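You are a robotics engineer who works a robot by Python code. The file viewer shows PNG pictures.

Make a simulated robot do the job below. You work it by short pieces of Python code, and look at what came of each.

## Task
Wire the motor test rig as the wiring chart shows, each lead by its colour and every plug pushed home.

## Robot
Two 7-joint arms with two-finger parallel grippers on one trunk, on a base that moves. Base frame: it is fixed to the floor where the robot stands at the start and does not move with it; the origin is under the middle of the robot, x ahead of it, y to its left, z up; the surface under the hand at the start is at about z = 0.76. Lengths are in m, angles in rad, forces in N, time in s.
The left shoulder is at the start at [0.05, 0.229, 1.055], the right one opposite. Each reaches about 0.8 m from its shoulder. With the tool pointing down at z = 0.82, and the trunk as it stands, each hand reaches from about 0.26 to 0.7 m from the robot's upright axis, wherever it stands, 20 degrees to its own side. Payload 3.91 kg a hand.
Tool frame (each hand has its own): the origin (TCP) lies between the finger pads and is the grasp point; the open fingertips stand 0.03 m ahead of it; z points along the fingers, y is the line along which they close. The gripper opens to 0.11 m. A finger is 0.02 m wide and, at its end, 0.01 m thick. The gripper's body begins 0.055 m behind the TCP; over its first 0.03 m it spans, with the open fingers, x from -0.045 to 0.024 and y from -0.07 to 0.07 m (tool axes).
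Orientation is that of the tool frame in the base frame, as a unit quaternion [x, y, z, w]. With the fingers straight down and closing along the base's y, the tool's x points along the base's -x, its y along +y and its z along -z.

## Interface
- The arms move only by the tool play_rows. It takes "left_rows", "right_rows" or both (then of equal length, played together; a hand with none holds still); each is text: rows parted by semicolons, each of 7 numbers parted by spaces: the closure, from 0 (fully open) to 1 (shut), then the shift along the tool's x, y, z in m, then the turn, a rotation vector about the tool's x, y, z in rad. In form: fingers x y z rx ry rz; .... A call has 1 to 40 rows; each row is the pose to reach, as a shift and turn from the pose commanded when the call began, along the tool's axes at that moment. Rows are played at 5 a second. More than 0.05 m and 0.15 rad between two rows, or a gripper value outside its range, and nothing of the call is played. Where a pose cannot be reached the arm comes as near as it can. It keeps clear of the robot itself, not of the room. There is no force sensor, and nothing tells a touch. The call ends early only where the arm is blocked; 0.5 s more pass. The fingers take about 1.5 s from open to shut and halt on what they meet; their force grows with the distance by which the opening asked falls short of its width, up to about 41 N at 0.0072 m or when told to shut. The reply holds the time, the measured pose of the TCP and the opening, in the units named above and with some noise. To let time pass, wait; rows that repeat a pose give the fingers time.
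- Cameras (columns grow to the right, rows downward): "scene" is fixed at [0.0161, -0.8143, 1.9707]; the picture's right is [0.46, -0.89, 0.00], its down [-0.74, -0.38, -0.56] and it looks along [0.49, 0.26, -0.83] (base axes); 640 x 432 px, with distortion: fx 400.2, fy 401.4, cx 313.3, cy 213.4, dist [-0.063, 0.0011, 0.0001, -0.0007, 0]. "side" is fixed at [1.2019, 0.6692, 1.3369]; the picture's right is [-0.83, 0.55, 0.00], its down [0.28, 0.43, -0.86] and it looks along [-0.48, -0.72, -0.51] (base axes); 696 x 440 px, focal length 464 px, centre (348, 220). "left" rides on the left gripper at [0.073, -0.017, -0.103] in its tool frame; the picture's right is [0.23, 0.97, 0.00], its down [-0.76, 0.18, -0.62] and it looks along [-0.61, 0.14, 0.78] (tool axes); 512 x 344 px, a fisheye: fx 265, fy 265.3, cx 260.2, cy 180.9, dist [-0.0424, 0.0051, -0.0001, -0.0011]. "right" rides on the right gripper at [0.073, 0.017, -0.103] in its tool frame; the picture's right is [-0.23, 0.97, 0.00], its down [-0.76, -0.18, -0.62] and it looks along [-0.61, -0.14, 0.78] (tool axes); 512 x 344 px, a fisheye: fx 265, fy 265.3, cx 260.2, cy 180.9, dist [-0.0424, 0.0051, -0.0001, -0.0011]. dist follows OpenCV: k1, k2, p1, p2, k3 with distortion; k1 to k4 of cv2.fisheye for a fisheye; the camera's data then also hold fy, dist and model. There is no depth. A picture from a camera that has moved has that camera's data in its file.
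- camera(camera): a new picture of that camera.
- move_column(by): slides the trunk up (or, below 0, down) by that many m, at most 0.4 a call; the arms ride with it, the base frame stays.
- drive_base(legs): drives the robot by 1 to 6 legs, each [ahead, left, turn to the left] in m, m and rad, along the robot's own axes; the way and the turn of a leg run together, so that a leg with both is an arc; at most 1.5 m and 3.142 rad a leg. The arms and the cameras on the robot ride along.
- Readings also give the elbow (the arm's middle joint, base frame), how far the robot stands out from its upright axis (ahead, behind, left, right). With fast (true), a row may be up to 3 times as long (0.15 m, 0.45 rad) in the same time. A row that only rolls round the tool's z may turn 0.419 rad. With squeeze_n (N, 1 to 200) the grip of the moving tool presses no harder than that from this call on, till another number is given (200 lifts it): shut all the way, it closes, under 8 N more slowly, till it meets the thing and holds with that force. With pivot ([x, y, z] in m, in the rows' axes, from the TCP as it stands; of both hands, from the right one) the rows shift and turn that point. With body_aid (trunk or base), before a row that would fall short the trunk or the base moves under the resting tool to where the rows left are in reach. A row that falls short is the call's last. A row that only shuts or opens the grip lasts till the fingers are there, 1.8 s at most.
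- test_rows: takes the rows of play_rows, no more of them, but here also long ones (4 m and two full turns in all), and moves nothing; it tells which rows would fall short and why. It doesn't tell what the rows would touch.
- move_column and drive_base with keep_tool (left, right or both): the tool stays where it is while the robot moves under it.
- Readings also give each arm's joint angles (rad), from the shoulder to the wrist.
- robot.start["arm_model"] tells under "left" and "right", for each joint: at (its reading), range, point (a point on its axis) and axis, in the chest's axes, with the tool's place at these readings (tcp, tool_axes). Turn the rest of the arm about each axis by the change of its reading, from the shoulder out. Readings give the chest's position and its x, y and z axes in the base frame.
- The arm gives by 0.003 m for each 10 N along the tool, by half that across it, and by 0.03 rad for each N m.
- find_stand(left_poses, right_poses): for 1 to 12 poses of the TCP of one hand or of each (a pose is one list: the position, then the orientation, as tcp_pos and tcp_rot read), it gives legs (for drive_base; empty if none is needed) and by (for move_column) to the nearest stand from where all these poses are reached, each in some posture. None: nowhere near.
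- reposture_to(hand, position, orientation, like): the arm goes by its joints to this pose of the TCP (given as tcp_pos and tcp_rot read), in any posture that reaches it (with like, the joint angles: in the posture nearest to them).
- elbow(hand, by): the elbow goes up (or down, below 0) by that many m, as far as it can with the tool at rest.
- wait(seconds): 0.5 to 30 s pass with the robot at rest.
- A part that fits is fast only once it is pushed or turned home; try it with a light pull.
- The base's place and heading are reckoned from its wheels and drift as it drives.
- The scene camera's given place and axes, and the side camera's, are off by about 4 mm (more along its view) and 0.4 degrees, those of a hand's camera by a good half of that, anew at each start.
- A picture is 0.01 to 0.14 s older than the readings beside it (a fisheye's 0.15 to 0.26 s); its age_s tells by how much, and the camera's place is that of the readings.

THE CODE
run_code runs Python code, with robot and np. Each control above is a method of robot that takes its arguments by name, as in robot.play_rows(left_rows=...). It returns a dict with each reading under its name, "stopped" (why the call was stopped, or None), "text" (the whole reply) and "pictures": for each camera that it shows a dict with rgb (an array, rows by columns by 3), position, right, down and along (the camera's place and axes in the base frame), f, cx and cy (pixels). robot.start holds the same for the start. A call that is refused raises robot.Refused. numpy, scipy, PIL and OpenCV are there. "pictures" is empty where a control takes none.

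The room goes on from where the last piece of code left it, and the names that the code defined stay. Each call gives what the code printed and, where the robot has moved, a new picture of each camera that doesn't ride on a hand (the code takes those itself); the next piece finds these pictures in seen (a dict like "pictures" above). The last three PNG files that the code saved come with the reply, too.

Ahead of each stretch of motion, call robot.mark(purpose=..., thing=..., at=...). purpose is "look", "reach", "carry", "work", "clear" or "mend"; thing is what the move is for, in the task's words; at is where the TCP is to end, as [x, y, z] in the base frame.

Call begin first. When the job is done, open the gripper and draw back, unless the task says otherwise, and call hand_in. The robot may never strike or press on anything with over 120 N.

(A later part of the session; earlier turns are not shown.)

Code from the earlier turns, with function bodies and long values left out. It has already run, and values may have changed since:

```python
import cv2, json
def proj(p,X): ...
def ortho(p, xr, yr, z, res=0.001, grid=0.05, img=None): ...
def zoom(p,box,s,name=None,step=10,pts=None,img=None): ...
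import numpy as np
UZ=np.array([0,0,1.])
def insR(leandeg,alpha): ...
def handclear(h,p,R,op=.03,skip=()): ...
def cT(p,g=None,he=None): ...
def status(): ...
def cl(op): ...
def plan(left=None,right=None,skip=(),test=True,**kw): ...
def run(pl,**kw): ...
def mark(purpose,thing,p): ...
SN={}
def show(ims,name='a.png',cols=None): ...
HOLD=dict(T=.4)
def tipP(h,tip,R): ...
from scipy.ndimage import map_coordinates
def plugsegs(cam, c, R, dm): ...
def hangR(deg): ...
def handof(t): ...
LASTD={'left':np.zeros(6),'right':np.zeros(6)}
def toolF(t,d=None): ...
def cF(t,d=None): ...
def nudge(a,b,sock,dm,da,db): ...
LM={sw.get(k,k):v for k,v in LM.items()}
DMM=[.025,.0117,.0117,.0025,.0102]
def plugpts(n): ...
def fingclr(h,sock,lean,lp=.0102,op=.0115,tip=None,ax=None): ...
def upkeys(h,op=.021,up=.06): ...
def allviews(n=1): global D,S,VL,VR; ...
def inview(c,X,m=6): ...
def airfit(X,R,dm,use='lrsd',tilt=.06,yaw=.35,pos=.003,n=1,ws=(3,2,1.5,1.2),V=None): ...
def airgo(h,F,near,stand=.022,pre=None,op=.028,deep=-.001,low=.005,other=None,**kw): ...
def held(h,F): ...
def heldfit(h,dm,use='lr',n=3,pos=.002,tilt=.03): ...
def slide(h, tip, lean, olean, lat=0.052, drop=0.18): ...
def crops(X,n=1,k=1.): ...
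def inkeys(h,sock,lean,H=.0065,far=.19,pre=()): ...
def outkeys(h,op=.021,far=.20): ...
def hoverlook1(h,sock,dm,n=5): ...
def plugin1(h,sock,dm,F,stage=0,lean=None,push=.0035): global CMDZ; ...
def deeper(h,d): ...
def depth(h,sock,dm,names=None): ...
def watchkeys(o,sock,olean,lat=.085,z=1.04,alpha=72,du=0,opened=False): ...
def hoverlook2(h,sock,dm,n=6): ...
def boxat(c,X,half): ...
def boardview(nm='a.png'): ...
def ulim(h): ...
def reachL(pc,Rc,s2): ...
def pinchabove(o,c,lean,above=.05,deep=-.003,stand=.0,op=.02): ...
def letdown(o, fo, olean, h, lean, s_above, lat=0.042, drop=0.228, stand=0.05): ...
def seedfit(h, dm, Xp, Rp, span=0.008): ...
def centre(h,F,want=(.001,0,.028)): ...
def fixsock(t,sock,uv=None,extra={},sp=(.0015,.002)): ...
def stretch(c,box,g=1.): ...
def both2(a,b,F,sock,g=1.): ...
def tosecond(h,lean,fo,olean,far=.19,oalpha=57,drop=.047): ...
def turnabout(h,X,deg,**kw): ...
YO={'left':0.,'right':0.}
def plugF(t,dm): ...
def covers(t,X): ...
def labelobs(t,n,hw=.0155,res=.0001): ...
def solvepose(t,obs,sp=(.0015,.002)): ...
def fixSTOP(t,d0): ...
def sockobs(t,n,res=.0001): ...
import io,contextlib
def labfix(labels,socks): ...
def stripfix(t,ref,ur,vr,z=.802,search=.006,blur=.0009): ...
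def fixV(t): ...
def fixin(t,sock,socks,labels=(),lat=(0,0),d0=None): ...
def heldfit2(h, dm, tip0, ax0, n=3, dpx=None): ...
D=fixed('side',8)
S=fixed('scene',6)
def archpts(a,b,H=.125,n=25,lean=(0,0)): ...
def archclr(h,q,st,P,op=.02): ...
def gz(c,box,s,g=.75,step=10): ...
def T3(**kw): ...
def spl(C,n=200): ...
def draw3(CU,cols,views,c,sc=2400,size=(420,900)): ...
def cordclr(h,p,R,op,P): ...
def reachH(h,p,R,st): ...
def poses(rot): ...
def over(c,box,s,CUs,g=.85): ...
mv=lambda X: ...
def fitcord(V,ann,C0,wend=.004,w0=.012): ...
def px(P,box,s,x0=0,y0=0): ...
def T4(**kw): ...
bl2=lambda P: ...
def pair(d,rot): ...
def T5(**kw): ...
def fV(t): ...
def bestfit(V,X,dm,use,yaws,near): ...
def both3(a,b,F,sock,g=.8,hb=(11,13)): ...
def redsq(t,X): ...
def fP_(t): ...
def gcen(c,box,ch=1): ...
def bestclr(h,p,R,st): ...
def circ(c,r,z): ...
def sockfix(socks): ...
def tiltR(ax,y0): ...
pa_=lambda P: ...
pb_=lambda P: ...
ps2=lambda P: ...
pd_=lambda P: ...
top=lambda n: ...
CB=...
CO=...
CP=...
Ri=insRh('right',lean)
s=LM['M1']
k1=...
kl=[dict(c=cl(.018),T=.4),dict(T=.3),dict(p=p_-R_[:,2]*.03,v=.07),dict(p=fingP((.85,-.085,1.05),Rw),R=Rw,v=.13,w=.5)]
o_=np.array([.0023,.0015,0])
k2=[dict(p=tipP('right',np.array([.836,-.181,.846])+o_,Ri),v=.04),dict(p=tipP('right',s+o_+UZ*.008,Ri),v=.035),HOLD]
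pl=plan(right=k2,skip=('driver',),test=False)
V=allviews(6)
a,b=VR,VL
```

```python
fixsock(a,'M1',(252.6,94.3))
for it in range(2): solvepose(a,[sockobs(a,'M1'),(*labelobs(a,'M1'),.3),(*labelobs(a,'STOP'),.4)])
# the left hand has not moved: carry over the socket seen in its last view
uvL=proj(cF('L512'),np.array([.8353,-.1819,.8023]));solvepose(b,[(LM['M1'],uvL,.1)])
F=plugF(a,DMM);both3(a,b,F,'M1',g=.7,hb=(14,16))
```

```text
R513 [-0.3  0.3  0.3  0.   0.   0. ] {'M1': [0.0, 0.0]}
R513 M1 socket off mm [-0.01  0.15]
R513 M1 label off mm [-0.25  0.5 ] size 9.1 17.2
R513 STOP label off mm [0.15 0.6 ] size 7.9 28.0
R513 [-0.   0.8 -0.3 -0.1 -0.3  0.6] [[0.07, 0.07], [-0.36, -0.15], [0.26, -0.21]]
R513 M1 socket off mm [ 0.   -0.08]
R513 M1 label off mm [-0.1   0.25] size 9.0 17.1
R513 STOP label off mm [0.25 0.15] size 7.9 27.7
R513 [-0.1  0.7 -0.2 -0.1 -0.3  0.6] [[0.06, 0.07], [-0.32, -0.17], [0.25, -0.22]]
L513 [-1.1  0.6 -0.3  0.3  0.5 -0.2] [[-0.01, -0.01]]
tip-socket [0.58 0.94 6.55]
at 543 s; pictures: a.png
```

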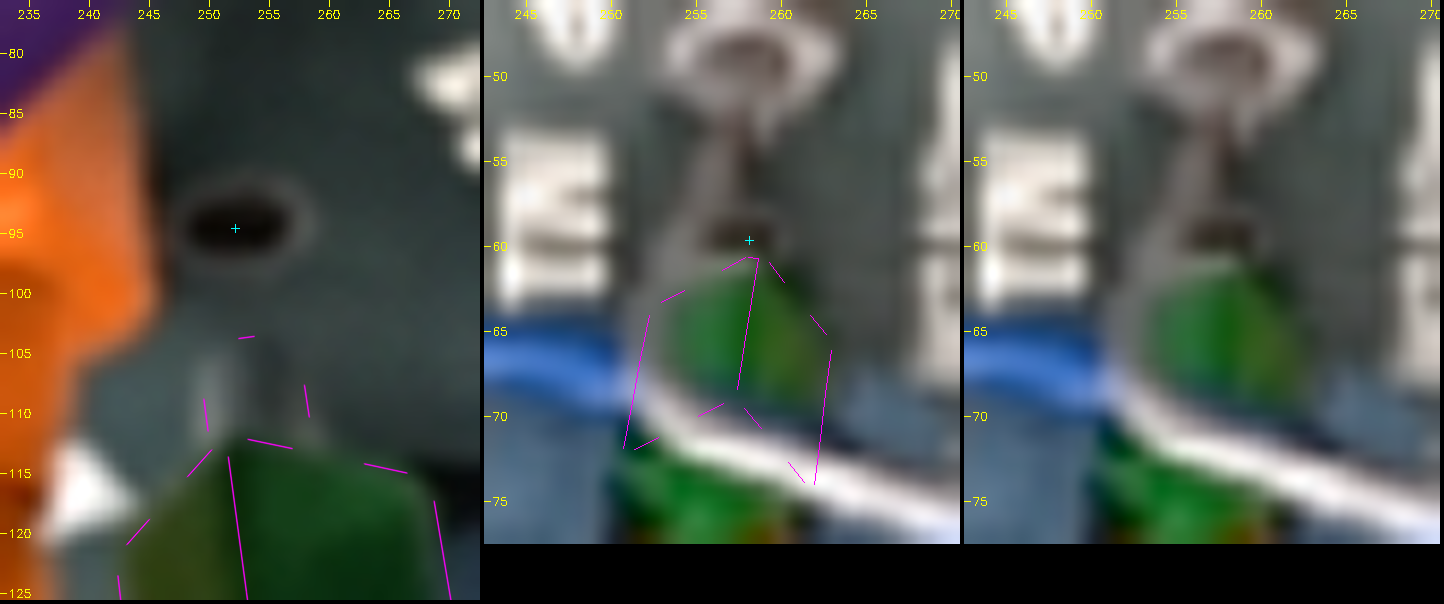

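```python
F=nudge(a,b,'M1',DMM,np.array([0,0]),np.array([0,.25]))
def fM1(t):
    SN[t]['dp']=LASTD['right'].copy()
    for it in range(2):
        with contextlib.redirect_stdout(io.StringIO()) as o: X_,uv_=labelobs(t,'M1')[:2];solvepose(t,[(X_+[-.0001,.00025,0],uv_,.2)])
    print(o.getvalue().strip().replace('\n',' | '))
a,F,ok=plugin1('right','M1',DMM,F,fix=fM1);status()
```

```text
shift [-0.03 -0.3   0.2 ] [array([-0.12,  0.03]), array([-0.04, -0.02])] tip-socket [0.54 0.64 6.75]
right moved [ 0.4 -0.7 -9.6] asked [ -0.5  -0.6 -12.3] op 0.0154 t 544.1
R514 M1 label off mm [ 1.9 -7.5] size 7.4 15.8 | R514 [-8.   4.4  2.7  0.4  0.7  0.1] [[0.1, 0.02]]
entered tip-socket mm [-6.96  3.78  0.1 ] ax [ 0.003  0.    -1.   ]
NOT IN
t 544.1 stance [ 0.349  -0.2805  0.0733  1.2672]
left p [ 0.8517 -0.0769  1.0788] z [-0.053 -0.306 -0.951] x [ 0.16   0.937 -0.31 ] op 0.0174 q [ 1.6   0.7  -1.63  1.46  1.87 -1.38 -1.09] armclr 0.232 sign
right p [ 0.8325 -0.1949  0.8462] z [ 0.119  0.54  -0.833] x [-0.174 -0.815 -0.553] op 0.0154 q [ 1.38  0.14 -2.22  1.26  1.78 -0.3  -0.28] armclr 0.036 sign
at 544 s; pictures: scene, side, a.png
```

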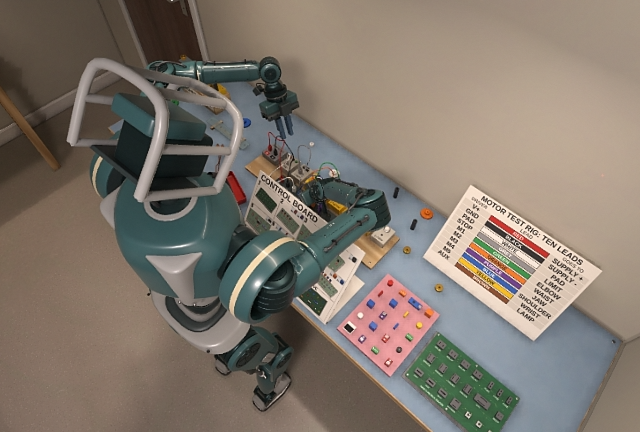

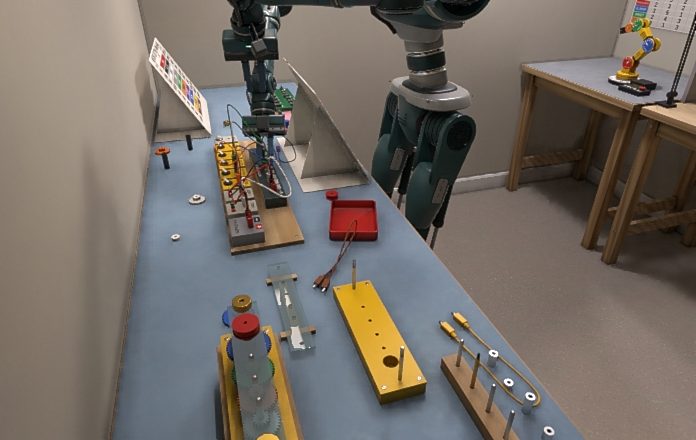

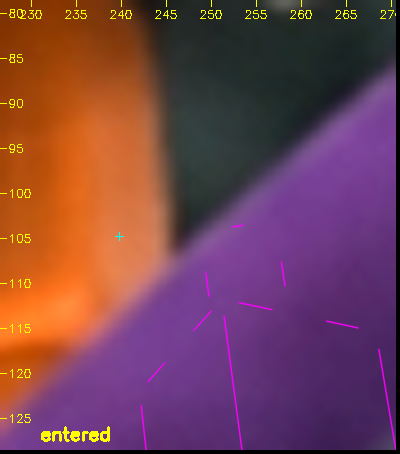

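```python
LASTD['right']=SN['R513']['dp'].copy();V=allviews(6);a,b=VR,VL;SN[a]['hands']=SN[b]['hands']=[handof(VL),handof(VR)];SN[a]['dp']=LASTD['right'].copy();SN[b]['dp']=SN['L513']['dp'].copy()
F=plugF(a,DMM);print((F['tip']-LM['M1'])*1e3)
both3(a,b,F,'M1',g=.7,hb=(14,16));show([zoom(SN[VR],(100,0,420,230),3,None,20,proj(cF(a),np.array([LM[n]-[.017,0,0] for n in('M1','M2','M3','M4','STOP')])))],'b.png')
```

```text
[ 1.0694  0.0456 -2.8095]
tip-socket [ 1.07  0.05 -2.81]
at 544 s; pictures: a.png, b.png
```

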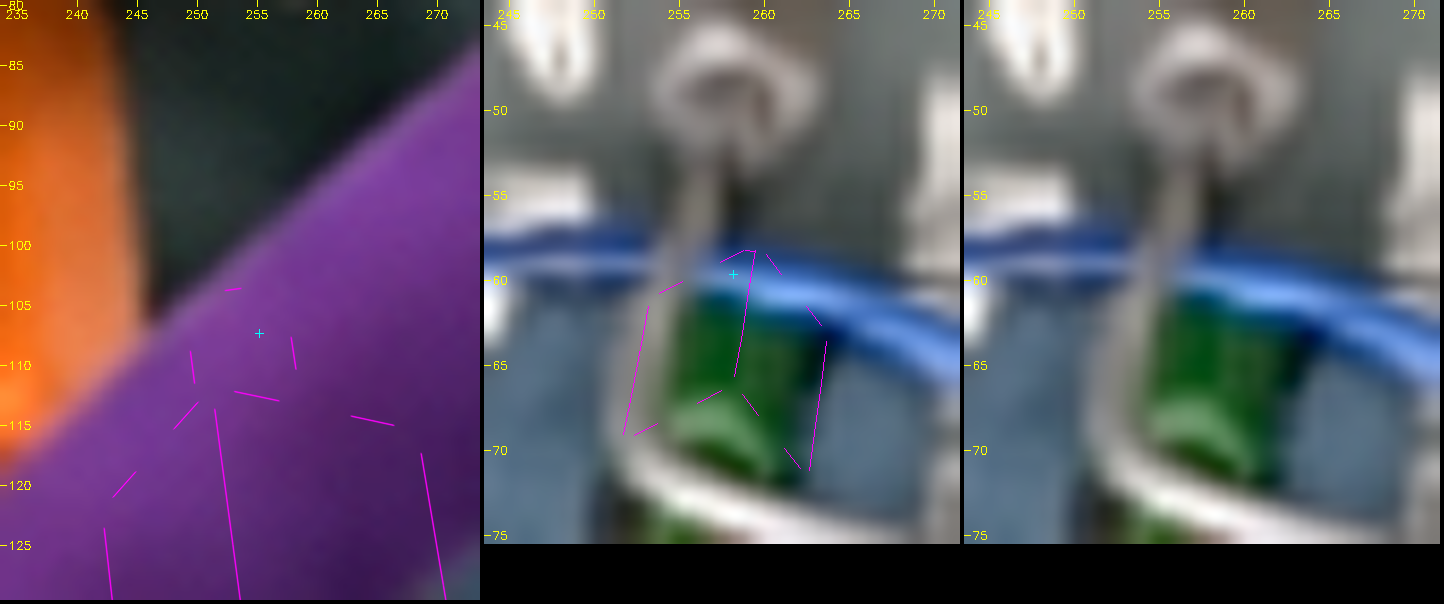

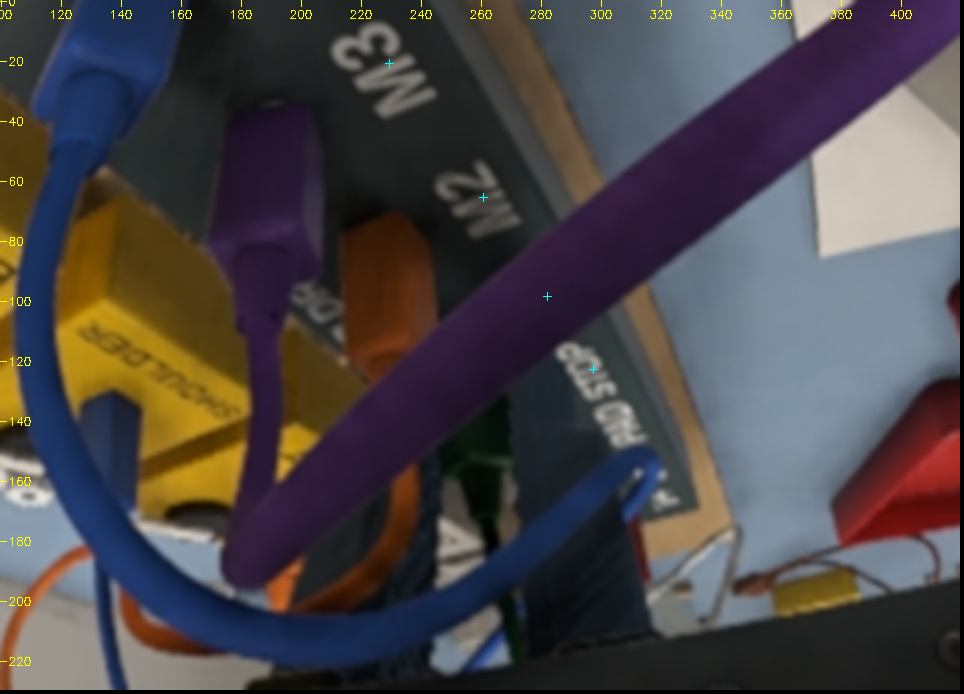

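```python
def fM1(t):
    SN[t]['dp']=LASTD['right'].copy()
    for it in range(2):
        with contextlib.redirect_stdout(io.StringIO()) as o: solvepose(t,[(*labelobs(t,n)[:2],.4) for n in('M2','M3')],sp=(.001,.002))
    print(o.getvalue().strip().replace('\n',' | '))
fM1(a);F=plugF(a,DMM);e=F['tip']-LM['M1'];print(e*1e3)
if e[2]<-.002 and np.hypot(e[0],e[1])<.0015:
    CMDZ=-.0055;a,F,ok=plugin1('right','M1',DMM,F,stage=1,fix=fM1);status()
```

```text
R515 M2 label off mm [-0.05 -0.1 ] size 9.1 17.0 | R515 M3 label off mm [0.1  0.05] size 8.6 16.1 | R515 [-1.2 -0.1 -0.1  0.2  0.2 -0.4] [[-0.06, 0.15], [0.11, -0.17]]
[-0.0672 -0.6972 -2.7488]
right moved [-0.3 -0.1 -6.1] asked [  0.    0.3 -11. ] op 0.0154 t 545.4
R516 M2 label off mm [-0.05  0.  ] size 9.1 17.0 | R516 M3 label off mm [0.05 0.05] size 8.5 16.1 | R516 [-1.1 -0.1 -0.5  0.1  0.1 -0.4] [[-0.08, 0.04], [0.11, -0.09]]
home tip-socket mm [-0.25 -0.86 -9.22] ax [ 0.004 -0.    -1.   ]
right moved [-0.   0.4  0.1] asked [0.  0.  8.9] op 0.0154 t 546.5
R517 M2 label off mm [-0.05  0.  ] size 9.1 17.0 | R517 M3 label off mm [0.05 0.  ] size 8.5 16.2 | R517 [-1.1 -0.1 -0.5  0.1  0.1 -0.4] [[-0.1, 0.02], [0.13, -0.07]]
pulled tip-socket mm [-0.25 -0.78 -9.27] ax [ 0.003 -0.008 -1.   ]
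HOLDS
t 546.5 stance [ 0.3496 -0.28    0.0733  1.2665]
left p [ 0.8519 -0.0745  1.0785] z [-0.054 -0.305 -0.951] x [ 0.159  0.937 -0.31 ] op 0.0174 q [ 1.6   0.7  -1.63  1.46  1.88 -1.38 -1.09] armclr 0.233 sign
right p [ 0.8322 -0.1946  0.8402] z [ 0.119  0.532 -0.838] x [-0.175 -0.82  -0.545] op 0.0154 q [ 1.36  0.13 -2.22  1.24  1.77 -0.3  -0.27] armclr 0.033 sign
at 547 s; pictures: scene, side, a.png
```

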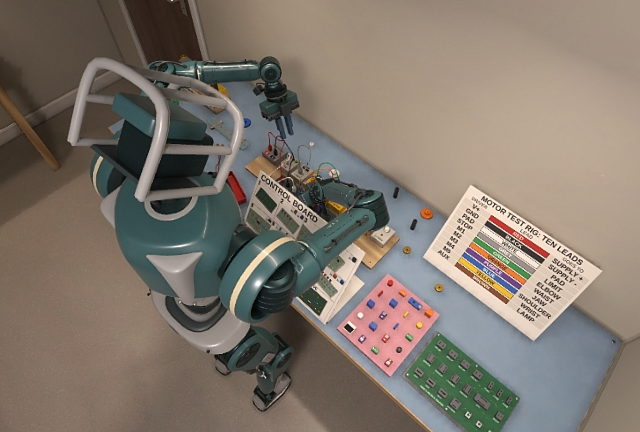

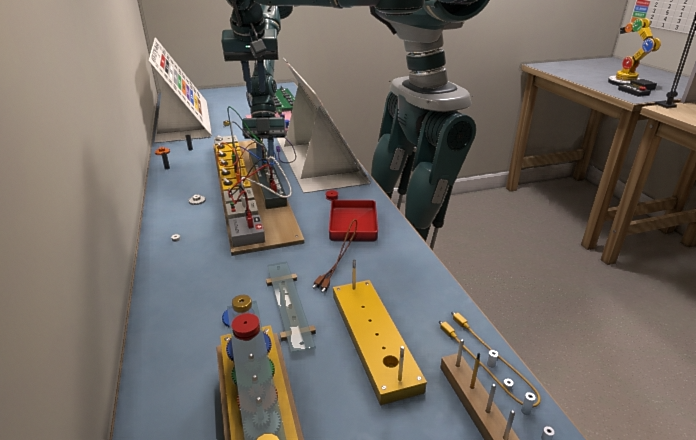

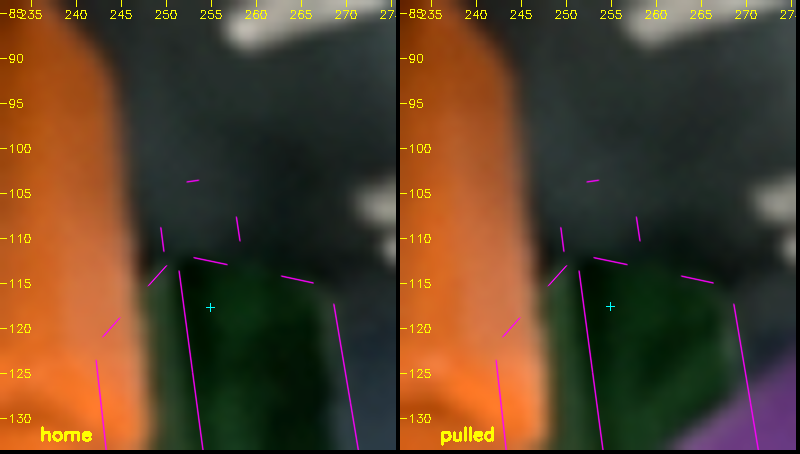

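```python
def seat(c,sock,dm,yaws=np.arange(0,90,6),gaps=np.arange(-.001,.0051,.00025),hands=()):
    img=c['rgb'].astype(float);best=None
    for y in yaws:
        R=hangR(y)
        for g in gaps:
            X=LM[sock]+UZ*(dm[0]/2+g);sc=0
            for A,B,kind in plugsegs(c,X,R,dm):
                if max(A[2],B[2])>dm[0]/2+1e-4: continue
                P=X+np.linspace(A,B,7)@R.T;uv=proj(c,P);t_=uv[-1]-uv[0];n=np.array([-t_[1],t_[0]])/max(np.linalg.norm(t_),1e-6)
                d=np.stack([map_coordinates(img[...,k],(uv+n*1.2).T[::-1],order=1)-map_coordinates(img[...,k],(uv-n*1.2).T[::-1],order=1) for k in range(3)])
                sc+=min(np.median(np.linalg.norm(d,axis=0)),30)
            if best is None or sc>best[0]: best=(sc,y,g)
    _,y,g=best;F=dict(c=LM[sock]+UZ*(dm[0]/2+g),R=hangR(y),dm=np.array(dm),tip=LM[sock]+UZ*(g-dm[4]),ax=-UZ);return F,y,g
def seatview(c,sock,dm,y,g=0.,H=420):
    X=LM[sock]+UZ*(dm[0]/2+g);R=hangR(y);pxs=c['f']/np.linalg.norm(X-c['position'])*.001;hf=(int(max(9,pxs*14)),int(max(12,pxs*20)));bx=boxat(c,X,hf);s=H/(2*hf[1]);im=zoom(stretch(c,bx,.7),bx,s,None,0)
    for A,B,kind in plugsegs(c,X,R,dm):
        if max(A[2],B[2])>dm[0]/2+1e-4: continue
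        U=((proj(c,X+np.array([A,B])@R.T)-bx[:2]+.5)*s).astype(int);cv2.line(im,tuple(map(int,U[0])),tuple(map(int,U[1])),(0,255,255),1)
    cv2.putText(im,sock,(4,16),0,.55,(255,255,0),2);return im
c=cF(a);ims=[]
for n in('M4','M3','M2','M1','shoulder'):
    F_,y,g=seat(c,n,DMM);print(n,y,round(g*1e3,2));ims.append(seatview(c,n,DMM,y))
show(ims);show([zoom(stretch(c,(100,0,300,190),.7),(100,0,300,190),5,None,20)],'b.png')
```

```text
M4 24 2.25
M3 66 3.25
M2 6 1.75
M1 48 0.25
shoulder 78 -0.5
at 547 s; pictures: a.png, b.png
```

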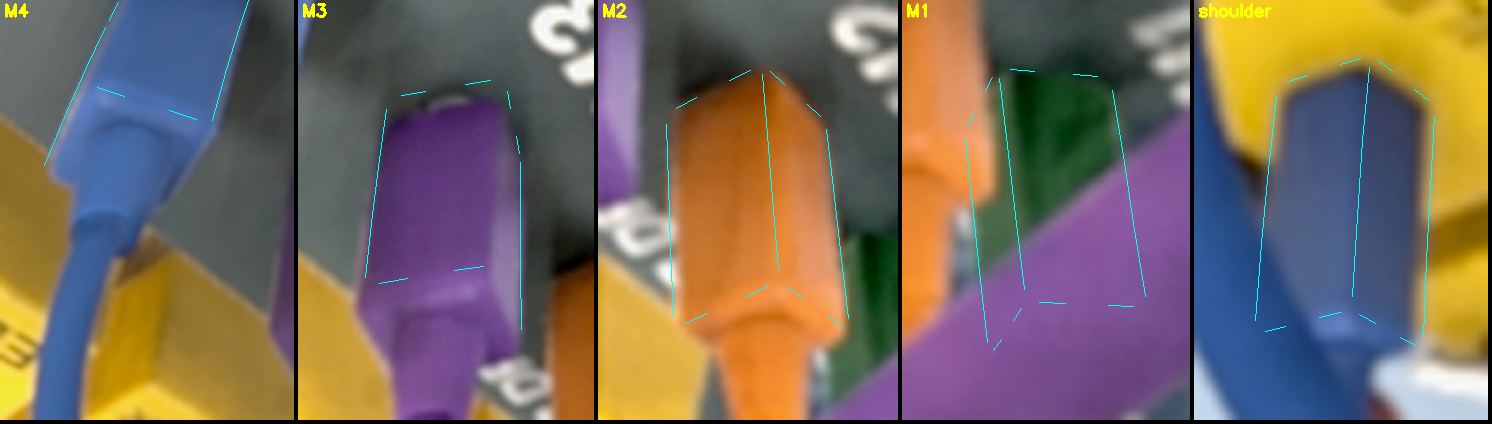

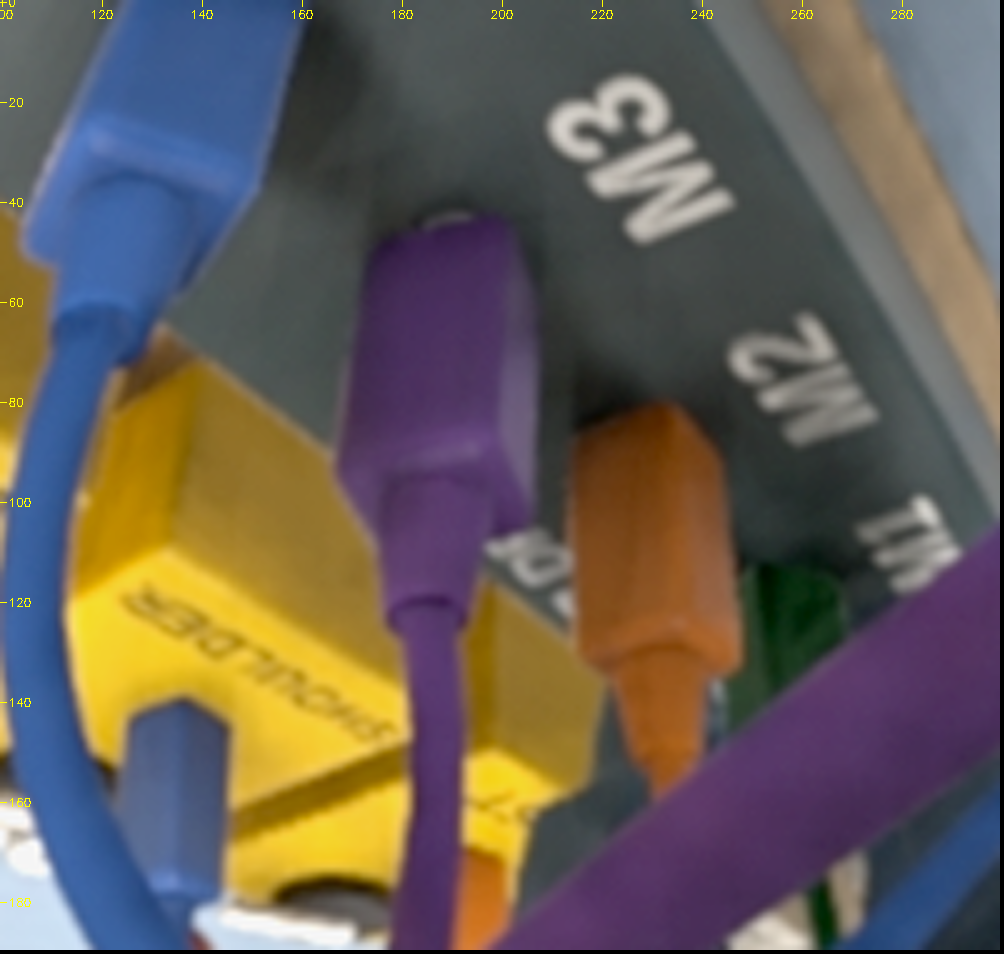

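```python
YO['right']=0.;THING='purple lead, M3 plug'
R3=insR(-112,78);c3=LM['M3']+UZ*(.0125+.0025)
p3=c3-R3@np.array([0,0,.0235]);print('fingertip z',(p3+R3[:,2]*.03)[2],handclear('right',p3-UZ*.003,R3,.024,skip=('driver',)))
k=outkeys('right',op=.024,far=.14)+[dict(p=p3-R3[:,2]*.125,R=R3,v=.08,w=.5),HOLD]
pl=plan(right=k+[dict(p=p3-UZ*.003,v=.08)],skip=('driver',),test=False)
pl=plan(right=k,skip=('driver',),test=False);assert pl['right']['ck']['err']<.002
mark('mend',THING,p3);run(pl)
V=allviews(3);status()
show([zoom(SN[VR],(100,0,420,230),2.8,None,20,proj(V['r'],LM['M3'])),zoom(SN[VL],(150,0,390,170),3.6,None,20,proj(V['l'],LM['M3']))],'a.png');boardview('b.png')
```

```text
fingertip z 0.8109242765876375 (np.float64(0.020291407008617927), 'sign', array([ 0.082,  0.019, -0.114,  0.028]))
right rows 28 err 0.0002 arm 0.033 sign row 2 hand 0.019 sign row 3 margin 0.18 j3 qend [ 1.51  0.04 -2.38  1.25  1.8  -0.57  0.03]
arms apart 0.158 row 25; tips 0.205..0.292 end 0.292
right rows 20 err 0.0002 arm 0.033 sign row 2 hand 0.019 sign row 3 margin 0.24 j3 qend [ 1.84  0.2  -2.33  1.6   1.86 -0.68  0.1 ]
arms apart 0.163 row 17; tips 0.205..0.256 end 0.222
["right joints allow a turn about the tool's z of: [3.142, -3.142]"]
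right off target [ 2.  -1.1  1.1] mm [0.0102 0.0012 0.0044] q [ 1.73  0.29 -2.18  1.6   1.71 -0.79  0.12] op 0.0242
t 550.6 stance [ 0.3483 -0.2805  0.0733  1.2685]
left p [ 0.8514 -0.0747  1.0784] z [-0.053 -0.305 -0.951] x [ 0.16   0.937 -0.31 ] op 0.0174 q [ 1.59  0.7  -1.63  1.46  1.87 -1.38 -1.09] armclr 0.232 sign
right p [ 0.8246 -0.2748  0.9636] z [ 0.076  0.203 -0.976] x [-0.363 -0.906 -0.217] op 0.0242 q [ 1.73  0.29 -2.18  1.6   1.71 -0.79  0.12] armclr 0.097 sign
at 551 s; pictures: scene, side, a.png, b.png
```

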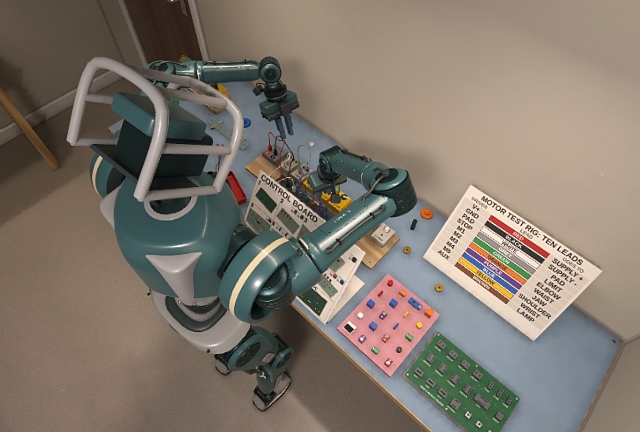

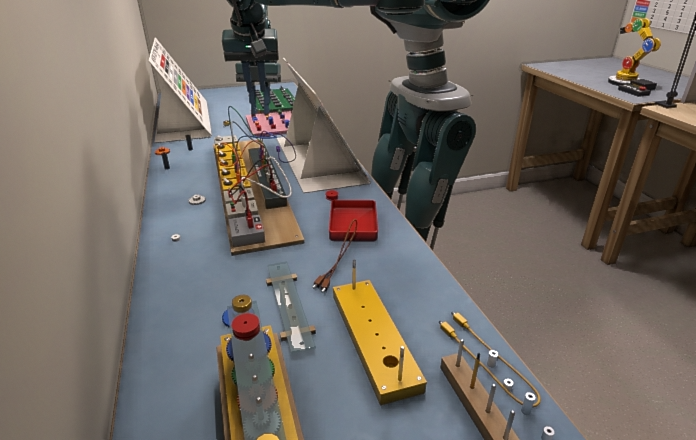

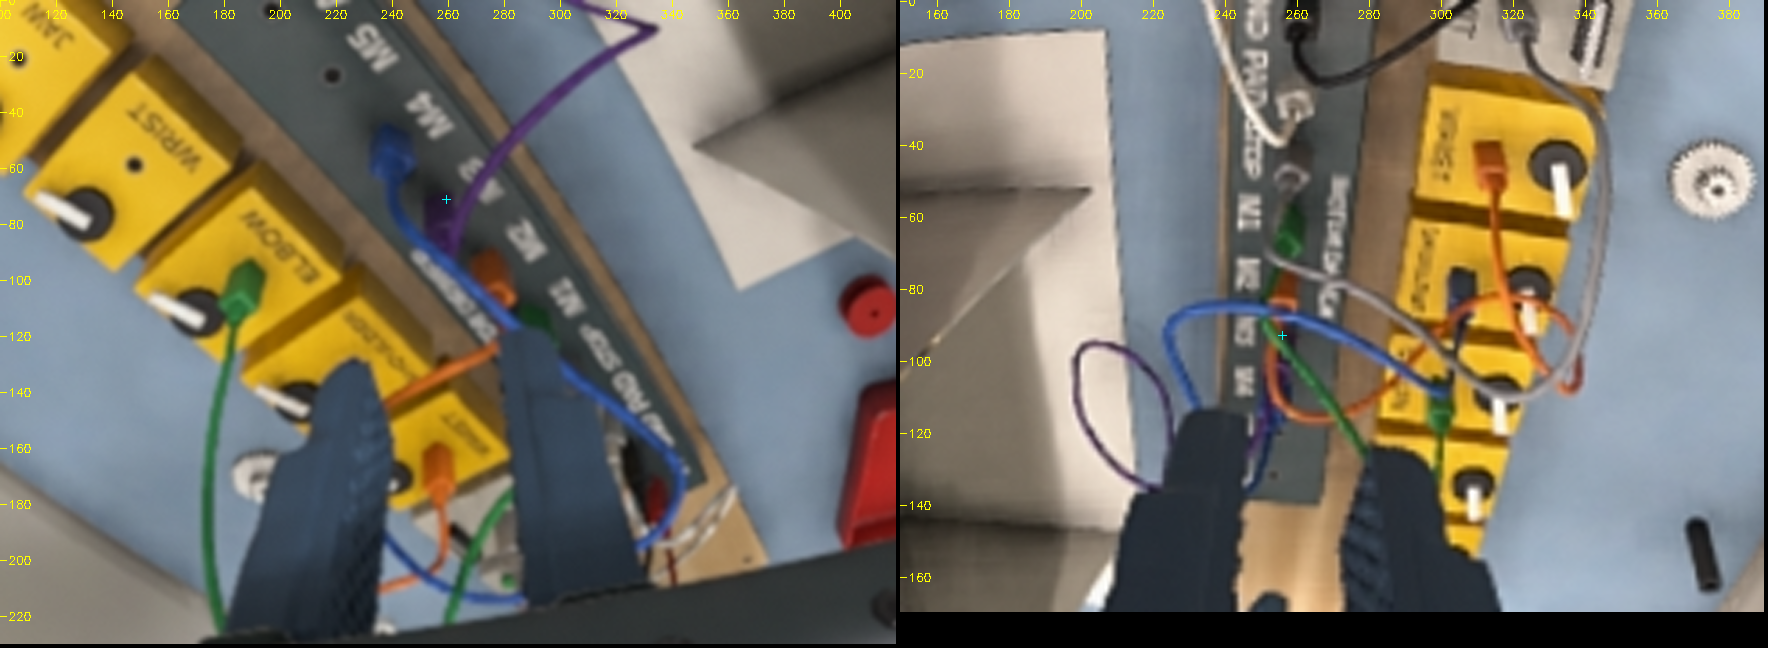

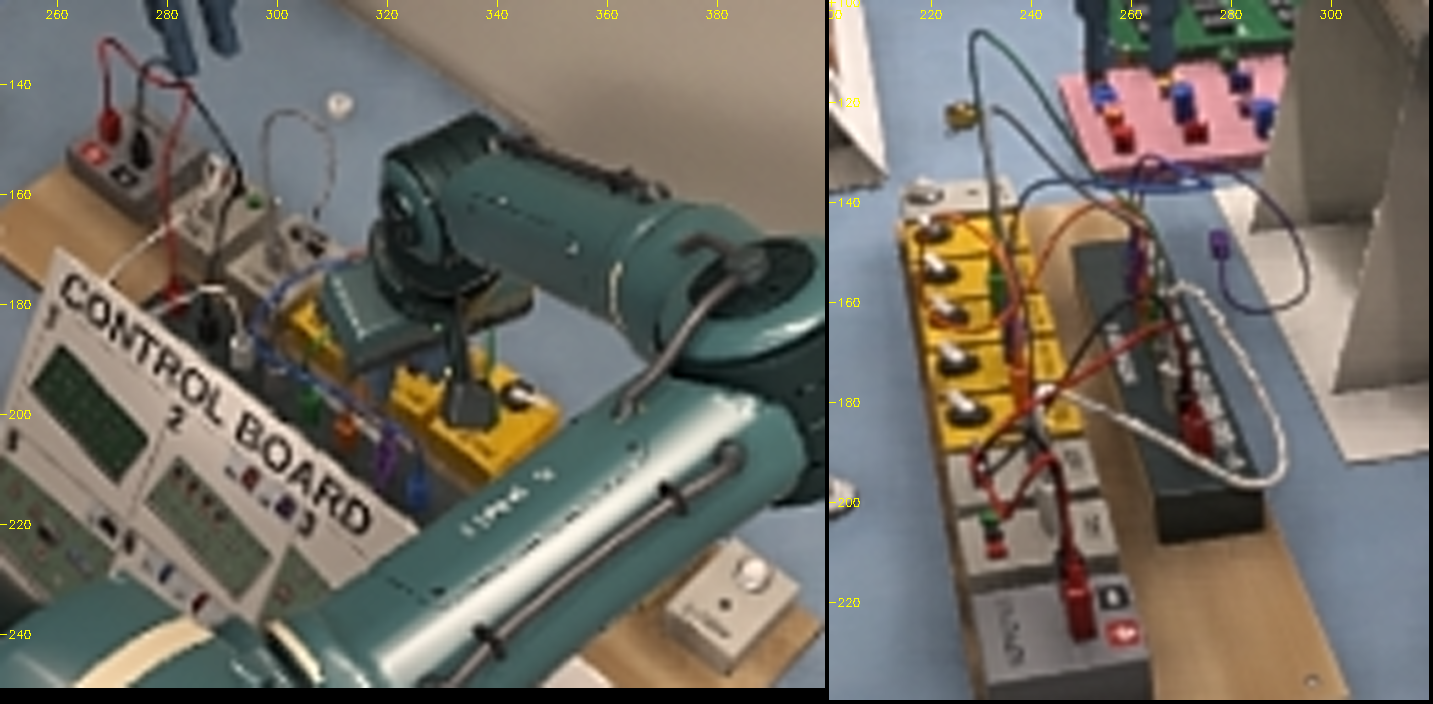

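```python
a=VR;SN[a]['dp']=LASTD['right'].copy();sockfix(['wrist','M5','jaw'])(a)
VV=dict(r=cF(a),l=cT(VL),s=S,d=D)
pr_=lambda P:px(P,(100,0),2.8);pl_=lambda P:px(P,(150,0),3.6,900);psb=lambda P:px(P,(250,125),5.5);pdb=lambda P:px(P,(200,100),5,829)
CB=fitcord(VV,dict(r=pr_([(393,190),(402,222),(440,265),(480,300),(520,330),(575,375),(640,420),(680,470),(670,520),(640,545),(500,598),(440,588),(390,540)]),
 l=pl_([(1270,440),(1255,485),(1195,405),(1170,345),(1178,315),(1230,303),(1290,314),(1370,350),(1435,390),(1458,360)]),
 s=psb([(420,470),(408,438),(365,405),(320,382),(275,358),(258,320),(275,288),(330,263)]),
 d=pdb([(1137,230),(1140,170),(1155,158),(1185,172),(1215,186),(1150,187),(1060,183),(1025,195),(1012,240)])),CB[np.linspace(0,199,11).astype(int)],.001,.03)
print(CB[:110:8].round(3).tolist())
CP=fitcord(VV,dict(r=pr_([(447,250),(460,205),(495,155),(550,100),(610,55),(655,28)]),d=pdb([(1135,220),(1150,175),(1200,166),(1255,180),(1300,230),(1305,285),(1260,312),(1222,285)]),l=pl_([(1265,420),(1245,470),(1150,485),(1095,440),(1075,375),(1095,343),(1140,365),(1168,430)])),CP[np.linspace(0,199,10).astype(int)],.002,.015)
for ln,op in((-112,.024),(-112,.03),(-104,.024),(-120,.024)):
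    R_=insR(ln,78);p_=c3-R_@np.array([0,0,.0235]);print(ln,op,[[round(float(min(cordclr('right',p_-R_[:,2]*s_,R_,op,P) for s_ in ss))*1e3) for ss in(np.arange(.03,.1,.004),np.arange(0,.03,.004))] for P in(CB,CP,CO)])
p_=c3-R3@np.array([0,0,.0235]);Q=(CB[:90:4]-p_)@R3;print((Q*1e3).round().tolist())
```

```text
R518 wrist socket off mm [ 0.05 -0.08] | R518 M5 socket off mm [0.03 0.03] | R518 jaw socket off mm [-0.06  0.06] | R518 [-2.3 -0.6  0.2 -0.6  0.5  0.7] [[0.08, 0.02], [0.0, -0.04], [-0.07, 0.01]]
cost 17.0
[[0.834, -0.277, 0.832], [0.832, -0.277, 0.849], [0.83, -0.276, 0.864], [0.827, -0.271, 0.877], [0.823, -0.262, 0.885], [0.819, -0.251, 0.891], [0.815, -0.236, 0.893], [0.81, -0.218, 0.894], [0.805, -0.2, 0.896], [0.8, -0.182, 0.899], [0.801, -0.167, 0.902], [0.81, -0.157, 0.905], [0.824, -0.152, 0.908], [0.839, -0.152, 0.911]]
cost 9.4
-112 0.024 [[-2, -2], [9, 9], [24, 22]]
-112 0.03 [[0, 0], [12, 12], [24, 22]]
-104 0.024 [[-2, -2], [6, 6], [25, 23]]
-120 0.024 [[-2, -2], [9, 9], [22, 20]]
[[26.0, -11.0, 3.0], [25.0, -11.0, -6.0], [23.0, -10.0, -14.0], [21.0, -9.0, -22.0], [19.0, -8.0, -29.0], [17.0, -6.0, -35.0], [14.0, -3.0, -40.0], [10.0, -0.0, -44.0], [6.0, 3.0, -47.0], [1.0, 8.0, -49.0], [-5.0, 12.0, -51.0], [-11.0, 16.0, -51.0], [-17.0, 21.0, -50.0], [-24.0, 27.0, -49.0], [-31.0, 32.0, -48.0], [-39.0, 38.0, -47.0], [-46.0, 44.0, -47.0], [-54.0, 50.0, -47.0], [-61.0, 55.0, -47.0], [-69.0, 59.0, -47.0], [-76.0, 60.0, -47.0], [-83.0, 59.0, -47.0], [-89.0, 55.0, -47.0]]
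at 551 s; pictures: none, as the robot has not moved
```

```python
y_=R3[:,1];z_=R3[:,2];pt3=p3+[.0015,.0004,0]
k=[dict(p=pt3-z_*.1+y_*.008,R=R3,c=cl(.03),v=.05),dict(p=pt3-z_*.055+y_*.007,v=.06),dict(p=pt3-z_*.028,c=cl(.024),v=.05),dict(p=pt3,v=.05),HOLD]
pl=plan(right=k,skip=('driver',),test=False);assert pl['right']['ck']['err']<.002 and pl['right']['ck']['arm']>.03;run(pl)
V=allviews(5);a=VR;SN[a]['hands']=[handof(VL),handof(VR)];SN[a]['dp']=LASTD['right'].copy();sockfix(['wrist','M5'])(a);status()
p_,R_=toolF(a);print('plug centre in tool mm',(R_.T@(c3-p_)*1e3).round(1))
show([zoom(stretch(cF(a),(150,0,370,220),.75),(150,0,370,220),3.6,None,20,proj(cF(a),[LM['M3'],c3])),seatview(cF(a),'M3',DMM,66,.0025,H=600)],'a.png')
```

```text
right rows 18 err 0.0003 arm 0.051 sign row 14 hand 0.020 sign row 7 margin 0.33 j3 qend [ 1.43  0.1  -2.23  1.24  1.65 -0.68  0.05]
arms apart 0.156 row 12; tips 0.221..0.289 end 0.289
["right joints allow a turn about the tool's z of: [2.967, -2.967]"]
right off target [-2.1 -0.5  0.5] mm [-0.0004  0.003  -0.0011] q [ 1.43  0.13 -2.2   1.26  1.62 -0.7   0.06] op 0.0242
R519 wrist socket off mm [-0.01 -0.04] | R519 M5 socket off mm [0.03 0.01] | R519 [-0.5  0.3 -0.5  0.  -0.2  1. ] [[0.04, 0.04], [-0.02, -0.04]]
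t 554.3 stance [ 0.3493 -0.2797  0.0733  1.2658]
left p [ 0.8522 -0.0766  1.0788] z [-0.053 -0.305 -0.951] x [ 0.16   0.937 -0.31 ] op 0.0174 q [ 1.6   0.7  -1.63  1.46  1.88 -1.38 -1.09] armclr 0.233 sign
right p [ 0.8317 -0.2497  0.8408] z [ 0.075  0.192 -0.978] x [-0.368 -0.907 -0.206] op 0.0242 q [ 1.43  0.13 -2.2   1.26  1.62 -0.7   0.06] armclr 0.051 sign
plug centre in tool mm [-0.3 -1.2 23.6]
at 554 s; pictures: scene, side, a.png
```

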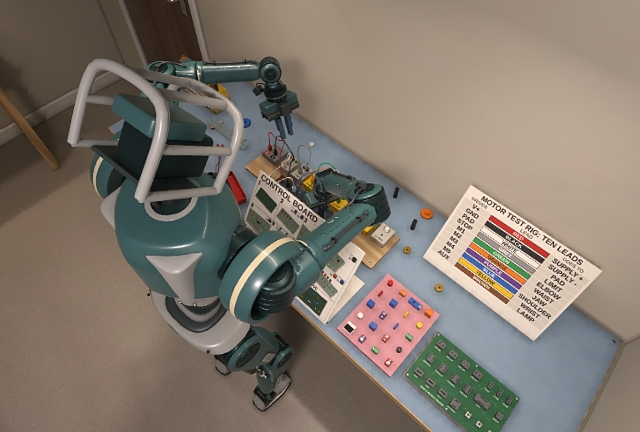

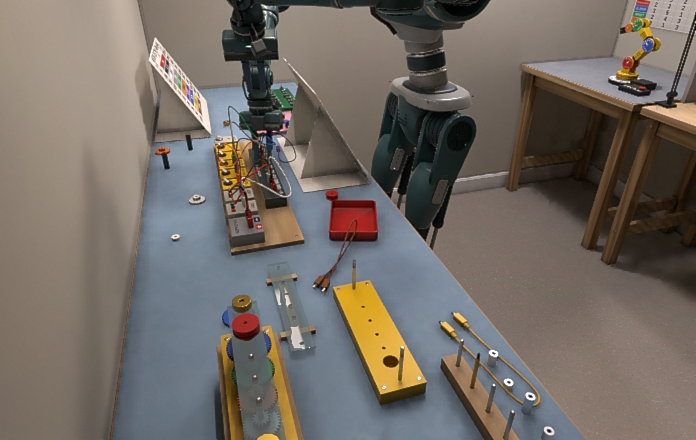

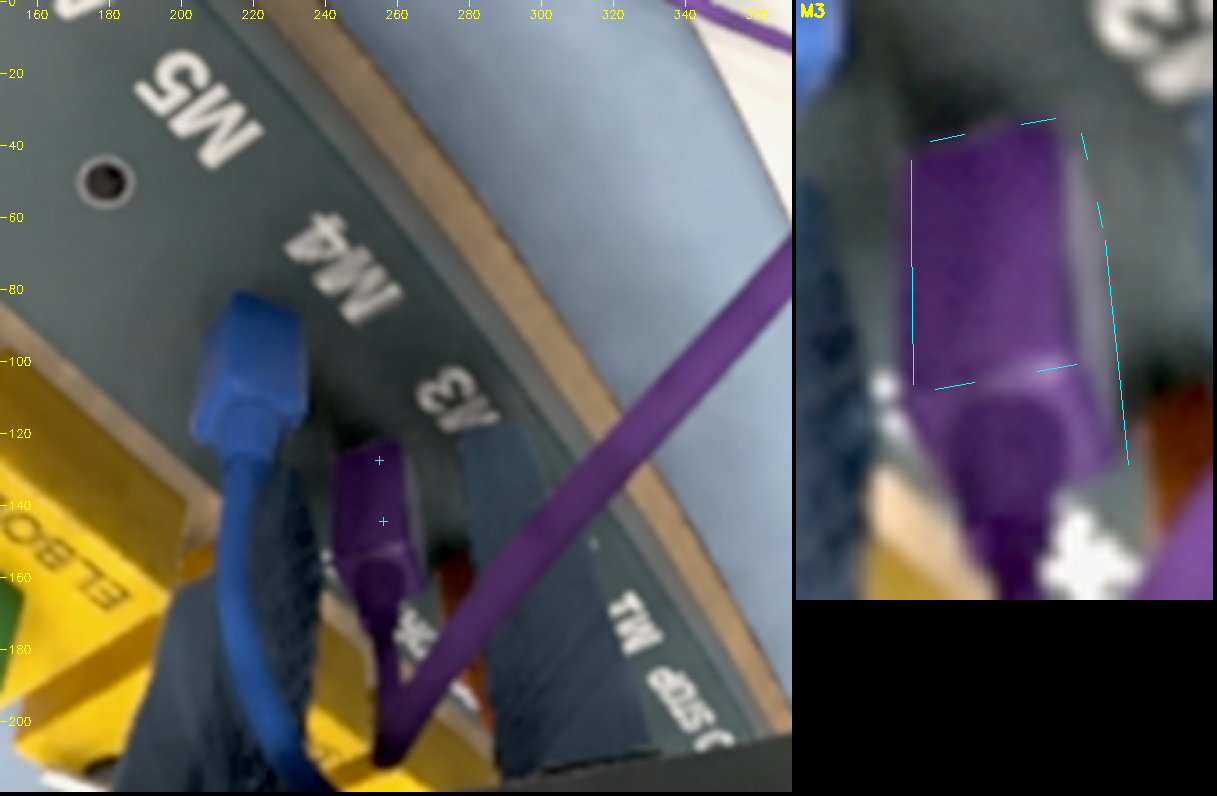

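```python
import inspect
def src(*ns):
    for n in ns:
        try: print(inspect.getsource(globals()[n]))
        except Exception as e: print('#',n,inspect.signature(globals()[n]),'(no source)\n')
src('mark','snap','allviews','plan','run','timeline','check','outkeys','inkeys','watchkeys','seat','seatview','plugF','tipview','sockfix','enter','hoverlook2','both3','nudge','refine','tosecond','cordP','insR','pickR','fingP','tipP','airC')
```

```text
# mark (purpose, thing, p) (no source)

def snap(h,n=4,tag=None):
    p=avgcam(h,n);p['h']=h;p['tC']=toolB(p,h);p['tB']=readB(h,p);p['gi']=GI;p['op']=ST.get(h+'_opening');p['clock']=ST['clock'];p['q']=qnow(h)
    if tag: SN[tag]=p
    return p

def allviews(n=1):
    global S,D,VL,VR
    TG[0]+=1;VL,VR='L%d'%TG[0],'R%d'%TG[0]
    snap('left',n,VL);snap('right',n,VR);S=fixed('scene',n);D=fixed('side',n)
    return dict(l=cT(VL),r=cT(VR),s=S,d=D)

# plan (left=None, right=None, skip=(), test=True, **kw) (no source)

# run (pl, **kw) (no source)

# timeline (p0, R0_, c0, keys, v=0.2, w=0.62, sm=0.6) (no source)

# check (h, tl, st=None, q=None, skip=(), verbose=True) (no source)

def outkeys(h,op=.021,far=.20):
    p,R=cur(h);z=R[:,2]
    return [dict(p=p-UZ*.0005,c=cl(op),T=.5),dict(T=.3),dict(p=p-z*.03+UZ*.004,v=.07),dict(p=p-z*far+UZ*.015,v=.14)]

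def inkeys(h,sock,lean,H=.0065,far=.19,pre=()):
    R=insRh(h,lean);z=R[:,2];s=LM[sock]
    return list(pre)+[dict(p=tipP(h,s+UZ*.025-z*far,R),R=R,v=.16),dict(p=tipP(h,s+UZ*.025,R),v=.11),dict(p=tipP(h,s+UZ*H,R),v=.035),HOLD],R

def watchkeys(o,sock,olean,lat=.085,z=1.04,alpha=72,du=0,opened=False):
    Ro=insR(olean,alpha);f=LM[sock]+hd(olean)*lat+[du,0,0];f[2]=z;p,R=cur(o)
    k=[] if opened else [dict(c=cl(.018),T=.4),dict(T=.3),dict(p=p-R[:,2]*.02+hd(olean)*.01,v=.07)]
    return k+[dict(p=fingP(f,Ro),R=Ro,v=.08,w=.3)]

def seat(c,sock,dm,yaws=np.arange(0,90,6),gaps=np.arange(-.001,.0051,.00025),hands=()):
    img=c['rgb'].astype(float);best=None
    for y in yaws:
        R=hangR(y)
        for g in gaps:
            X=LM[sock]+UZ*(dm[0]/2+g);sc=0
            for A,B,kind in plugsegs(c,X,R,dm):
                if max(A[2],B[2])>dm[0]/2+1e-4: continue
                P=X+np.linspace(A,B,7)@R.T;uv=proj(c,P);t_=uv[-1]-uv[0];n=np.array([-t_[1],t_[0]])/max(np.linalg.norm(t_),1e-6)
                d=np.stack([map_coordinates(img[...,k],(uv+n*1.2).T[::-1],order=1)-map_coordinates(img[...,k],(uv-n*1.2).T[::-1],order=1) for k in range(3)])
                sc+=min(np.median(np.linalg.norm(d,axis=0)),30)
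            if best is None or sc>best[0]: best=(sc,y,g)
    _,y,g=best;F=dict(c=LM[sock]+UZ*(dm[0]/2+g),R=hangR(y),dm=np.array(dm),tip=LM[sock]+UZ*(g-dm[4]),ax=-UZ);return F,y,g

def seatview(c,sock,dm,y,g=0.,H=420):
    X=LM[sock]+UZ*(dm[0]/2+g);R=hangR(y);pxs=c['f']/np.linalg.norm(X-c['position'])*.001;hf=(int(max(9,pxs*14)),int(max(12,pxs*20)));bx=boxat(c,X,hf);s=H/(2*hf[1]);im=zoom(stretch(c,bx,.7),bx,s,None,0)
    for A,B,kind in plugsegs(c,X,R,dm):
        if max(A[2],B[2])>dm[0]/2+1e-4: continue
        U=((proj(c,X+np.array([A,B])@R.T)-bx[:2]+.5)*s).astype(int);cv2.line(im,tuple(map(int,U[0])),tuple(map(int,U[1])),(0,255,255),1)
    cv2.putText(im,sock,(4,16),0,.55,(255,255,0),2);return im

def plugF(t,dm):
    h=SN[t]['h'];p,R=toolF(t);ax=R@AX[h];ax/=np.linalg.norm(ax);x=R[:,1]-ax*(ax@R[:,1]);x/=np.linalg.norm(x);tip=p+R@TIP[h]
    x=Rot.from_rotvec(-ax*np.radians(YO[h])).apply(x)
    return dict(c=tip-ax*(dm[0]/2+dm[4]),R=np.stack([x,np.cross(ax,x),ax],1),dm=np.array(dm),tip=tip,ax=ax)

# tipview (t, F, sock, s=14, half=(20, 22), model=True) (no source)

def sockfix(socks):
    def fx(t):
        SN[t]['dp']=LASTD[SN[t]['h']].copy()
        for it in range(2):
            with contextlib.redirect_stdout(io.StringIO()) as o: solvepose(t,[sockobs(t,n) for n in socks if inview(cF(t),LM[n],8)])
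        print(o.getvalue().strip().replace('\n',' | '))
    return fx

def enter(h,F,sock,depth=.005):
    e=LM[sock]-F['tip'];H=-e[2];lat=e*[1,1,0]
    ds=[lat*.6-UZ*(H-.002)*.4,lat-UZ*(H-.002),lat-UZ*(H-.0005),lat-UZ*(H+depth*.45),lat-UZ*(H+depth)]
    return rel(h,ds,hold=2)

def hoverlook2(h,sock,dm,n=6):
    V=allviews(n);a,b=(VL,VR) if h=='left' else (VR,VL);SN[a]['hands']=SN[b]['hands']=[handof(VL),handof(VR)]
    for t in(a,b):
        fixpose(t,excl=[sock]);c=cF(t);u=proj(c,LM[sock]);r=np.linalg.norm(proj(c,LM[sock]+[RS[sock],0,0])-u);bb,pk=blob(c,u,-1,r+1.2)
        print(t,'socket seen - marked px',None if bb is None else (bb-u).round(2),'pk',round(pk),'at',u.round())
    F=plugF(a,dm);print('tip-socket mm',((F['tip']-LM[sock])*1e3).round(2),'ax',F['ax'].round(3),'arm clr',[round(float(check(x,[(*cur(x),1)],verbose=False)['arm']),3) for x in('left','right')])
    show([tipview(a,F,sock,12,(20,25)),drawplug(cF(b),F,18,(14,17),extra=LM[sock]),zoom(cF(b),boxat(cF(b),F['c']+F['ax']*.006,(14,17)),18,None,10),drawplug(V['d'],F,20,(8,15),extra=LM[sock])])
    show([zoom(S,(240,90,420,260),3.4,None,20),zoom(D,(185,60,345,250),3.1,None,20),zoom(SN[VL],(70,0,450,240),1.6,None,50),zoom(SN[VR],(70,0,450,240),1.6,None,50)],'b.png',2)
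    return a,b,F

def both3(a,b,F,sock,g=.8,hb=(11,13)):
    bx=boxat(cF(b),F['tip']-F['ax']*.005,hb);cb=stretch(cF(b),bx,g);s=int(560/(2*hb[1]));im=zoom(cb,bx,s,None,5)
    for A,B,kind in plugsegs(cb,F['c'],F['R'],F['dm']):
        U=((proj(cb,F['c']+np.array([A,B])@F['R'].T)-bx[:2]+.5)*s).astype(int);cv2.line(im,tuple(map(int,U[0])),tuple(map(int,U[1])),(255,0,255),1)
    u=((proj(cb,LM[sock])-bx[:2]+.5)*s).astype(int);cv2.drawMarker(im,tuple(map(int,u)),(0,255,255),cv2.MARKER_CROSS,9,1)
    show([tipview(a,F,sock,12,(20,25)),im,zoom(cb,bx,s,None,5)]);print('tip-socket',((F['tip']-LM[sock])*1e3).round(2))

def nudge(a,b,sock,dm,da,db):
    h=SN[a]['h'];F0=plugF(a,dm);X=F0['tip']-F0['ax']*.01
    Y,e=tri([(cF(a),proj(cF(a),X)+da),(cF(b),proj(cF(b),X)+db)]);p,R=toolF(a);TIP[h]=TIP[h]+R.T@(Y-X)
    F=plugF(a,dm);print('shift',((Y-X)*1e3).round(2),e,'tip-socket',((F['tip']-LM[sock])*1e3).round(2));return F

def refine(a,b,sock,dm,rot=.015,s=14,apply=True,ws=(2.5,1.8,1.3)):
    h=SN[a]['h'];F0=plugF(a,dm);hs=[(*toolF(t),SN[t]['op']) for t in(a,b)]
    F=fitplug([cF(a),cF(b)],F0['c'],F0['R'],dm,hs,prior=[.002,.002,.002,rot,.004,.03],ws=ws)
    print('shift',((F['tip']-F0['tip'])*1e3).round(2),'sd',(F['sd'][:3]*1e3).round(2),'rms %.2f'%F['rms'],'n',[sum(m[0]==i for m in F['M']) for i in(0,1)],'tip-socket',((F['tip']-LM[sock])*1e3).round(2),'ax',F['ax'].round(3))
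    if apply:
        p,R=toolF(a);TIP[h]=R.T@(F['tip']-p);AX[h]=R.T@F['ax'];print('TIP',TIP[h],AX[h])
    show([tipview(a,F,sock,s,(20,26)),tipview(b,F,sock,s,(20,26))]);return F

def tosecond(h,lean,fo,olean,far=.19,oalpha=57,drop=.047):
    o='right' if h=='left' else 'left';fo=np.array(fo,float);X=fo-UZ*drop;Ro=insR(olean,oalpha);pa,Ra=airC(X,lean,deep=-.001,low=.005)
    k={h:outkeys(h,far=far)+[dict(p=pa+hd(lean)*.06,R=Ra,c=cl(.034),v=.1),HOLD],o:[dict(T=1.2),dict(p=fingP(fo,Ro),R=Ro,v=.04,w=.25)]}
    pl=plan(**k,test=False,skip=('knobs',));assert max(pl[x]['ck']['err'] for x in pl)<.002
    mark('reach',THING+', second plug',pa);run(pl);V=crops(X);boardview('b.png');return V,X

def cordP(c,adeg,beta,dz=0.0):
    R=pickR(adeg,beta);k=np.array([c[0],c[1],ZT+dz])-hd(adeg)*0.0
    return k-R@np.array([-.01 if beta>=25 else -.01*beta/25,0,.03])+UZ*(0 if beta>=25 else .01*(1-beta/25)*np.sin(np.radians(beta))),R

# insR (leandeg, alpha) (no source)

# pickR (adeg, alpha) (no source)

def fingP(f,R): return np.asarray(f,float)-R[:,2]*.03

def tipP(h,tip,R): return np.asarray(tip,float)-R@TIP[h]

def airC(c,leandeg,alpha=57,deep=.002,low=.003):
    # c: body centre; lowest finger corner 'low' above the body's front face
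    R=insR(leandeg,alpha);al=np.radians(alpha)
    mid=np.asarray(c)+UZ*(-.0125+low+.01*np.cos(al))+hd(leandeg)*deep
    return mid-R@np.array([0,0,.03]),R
at 554 s; pictures: none, as the robot has not moved
```

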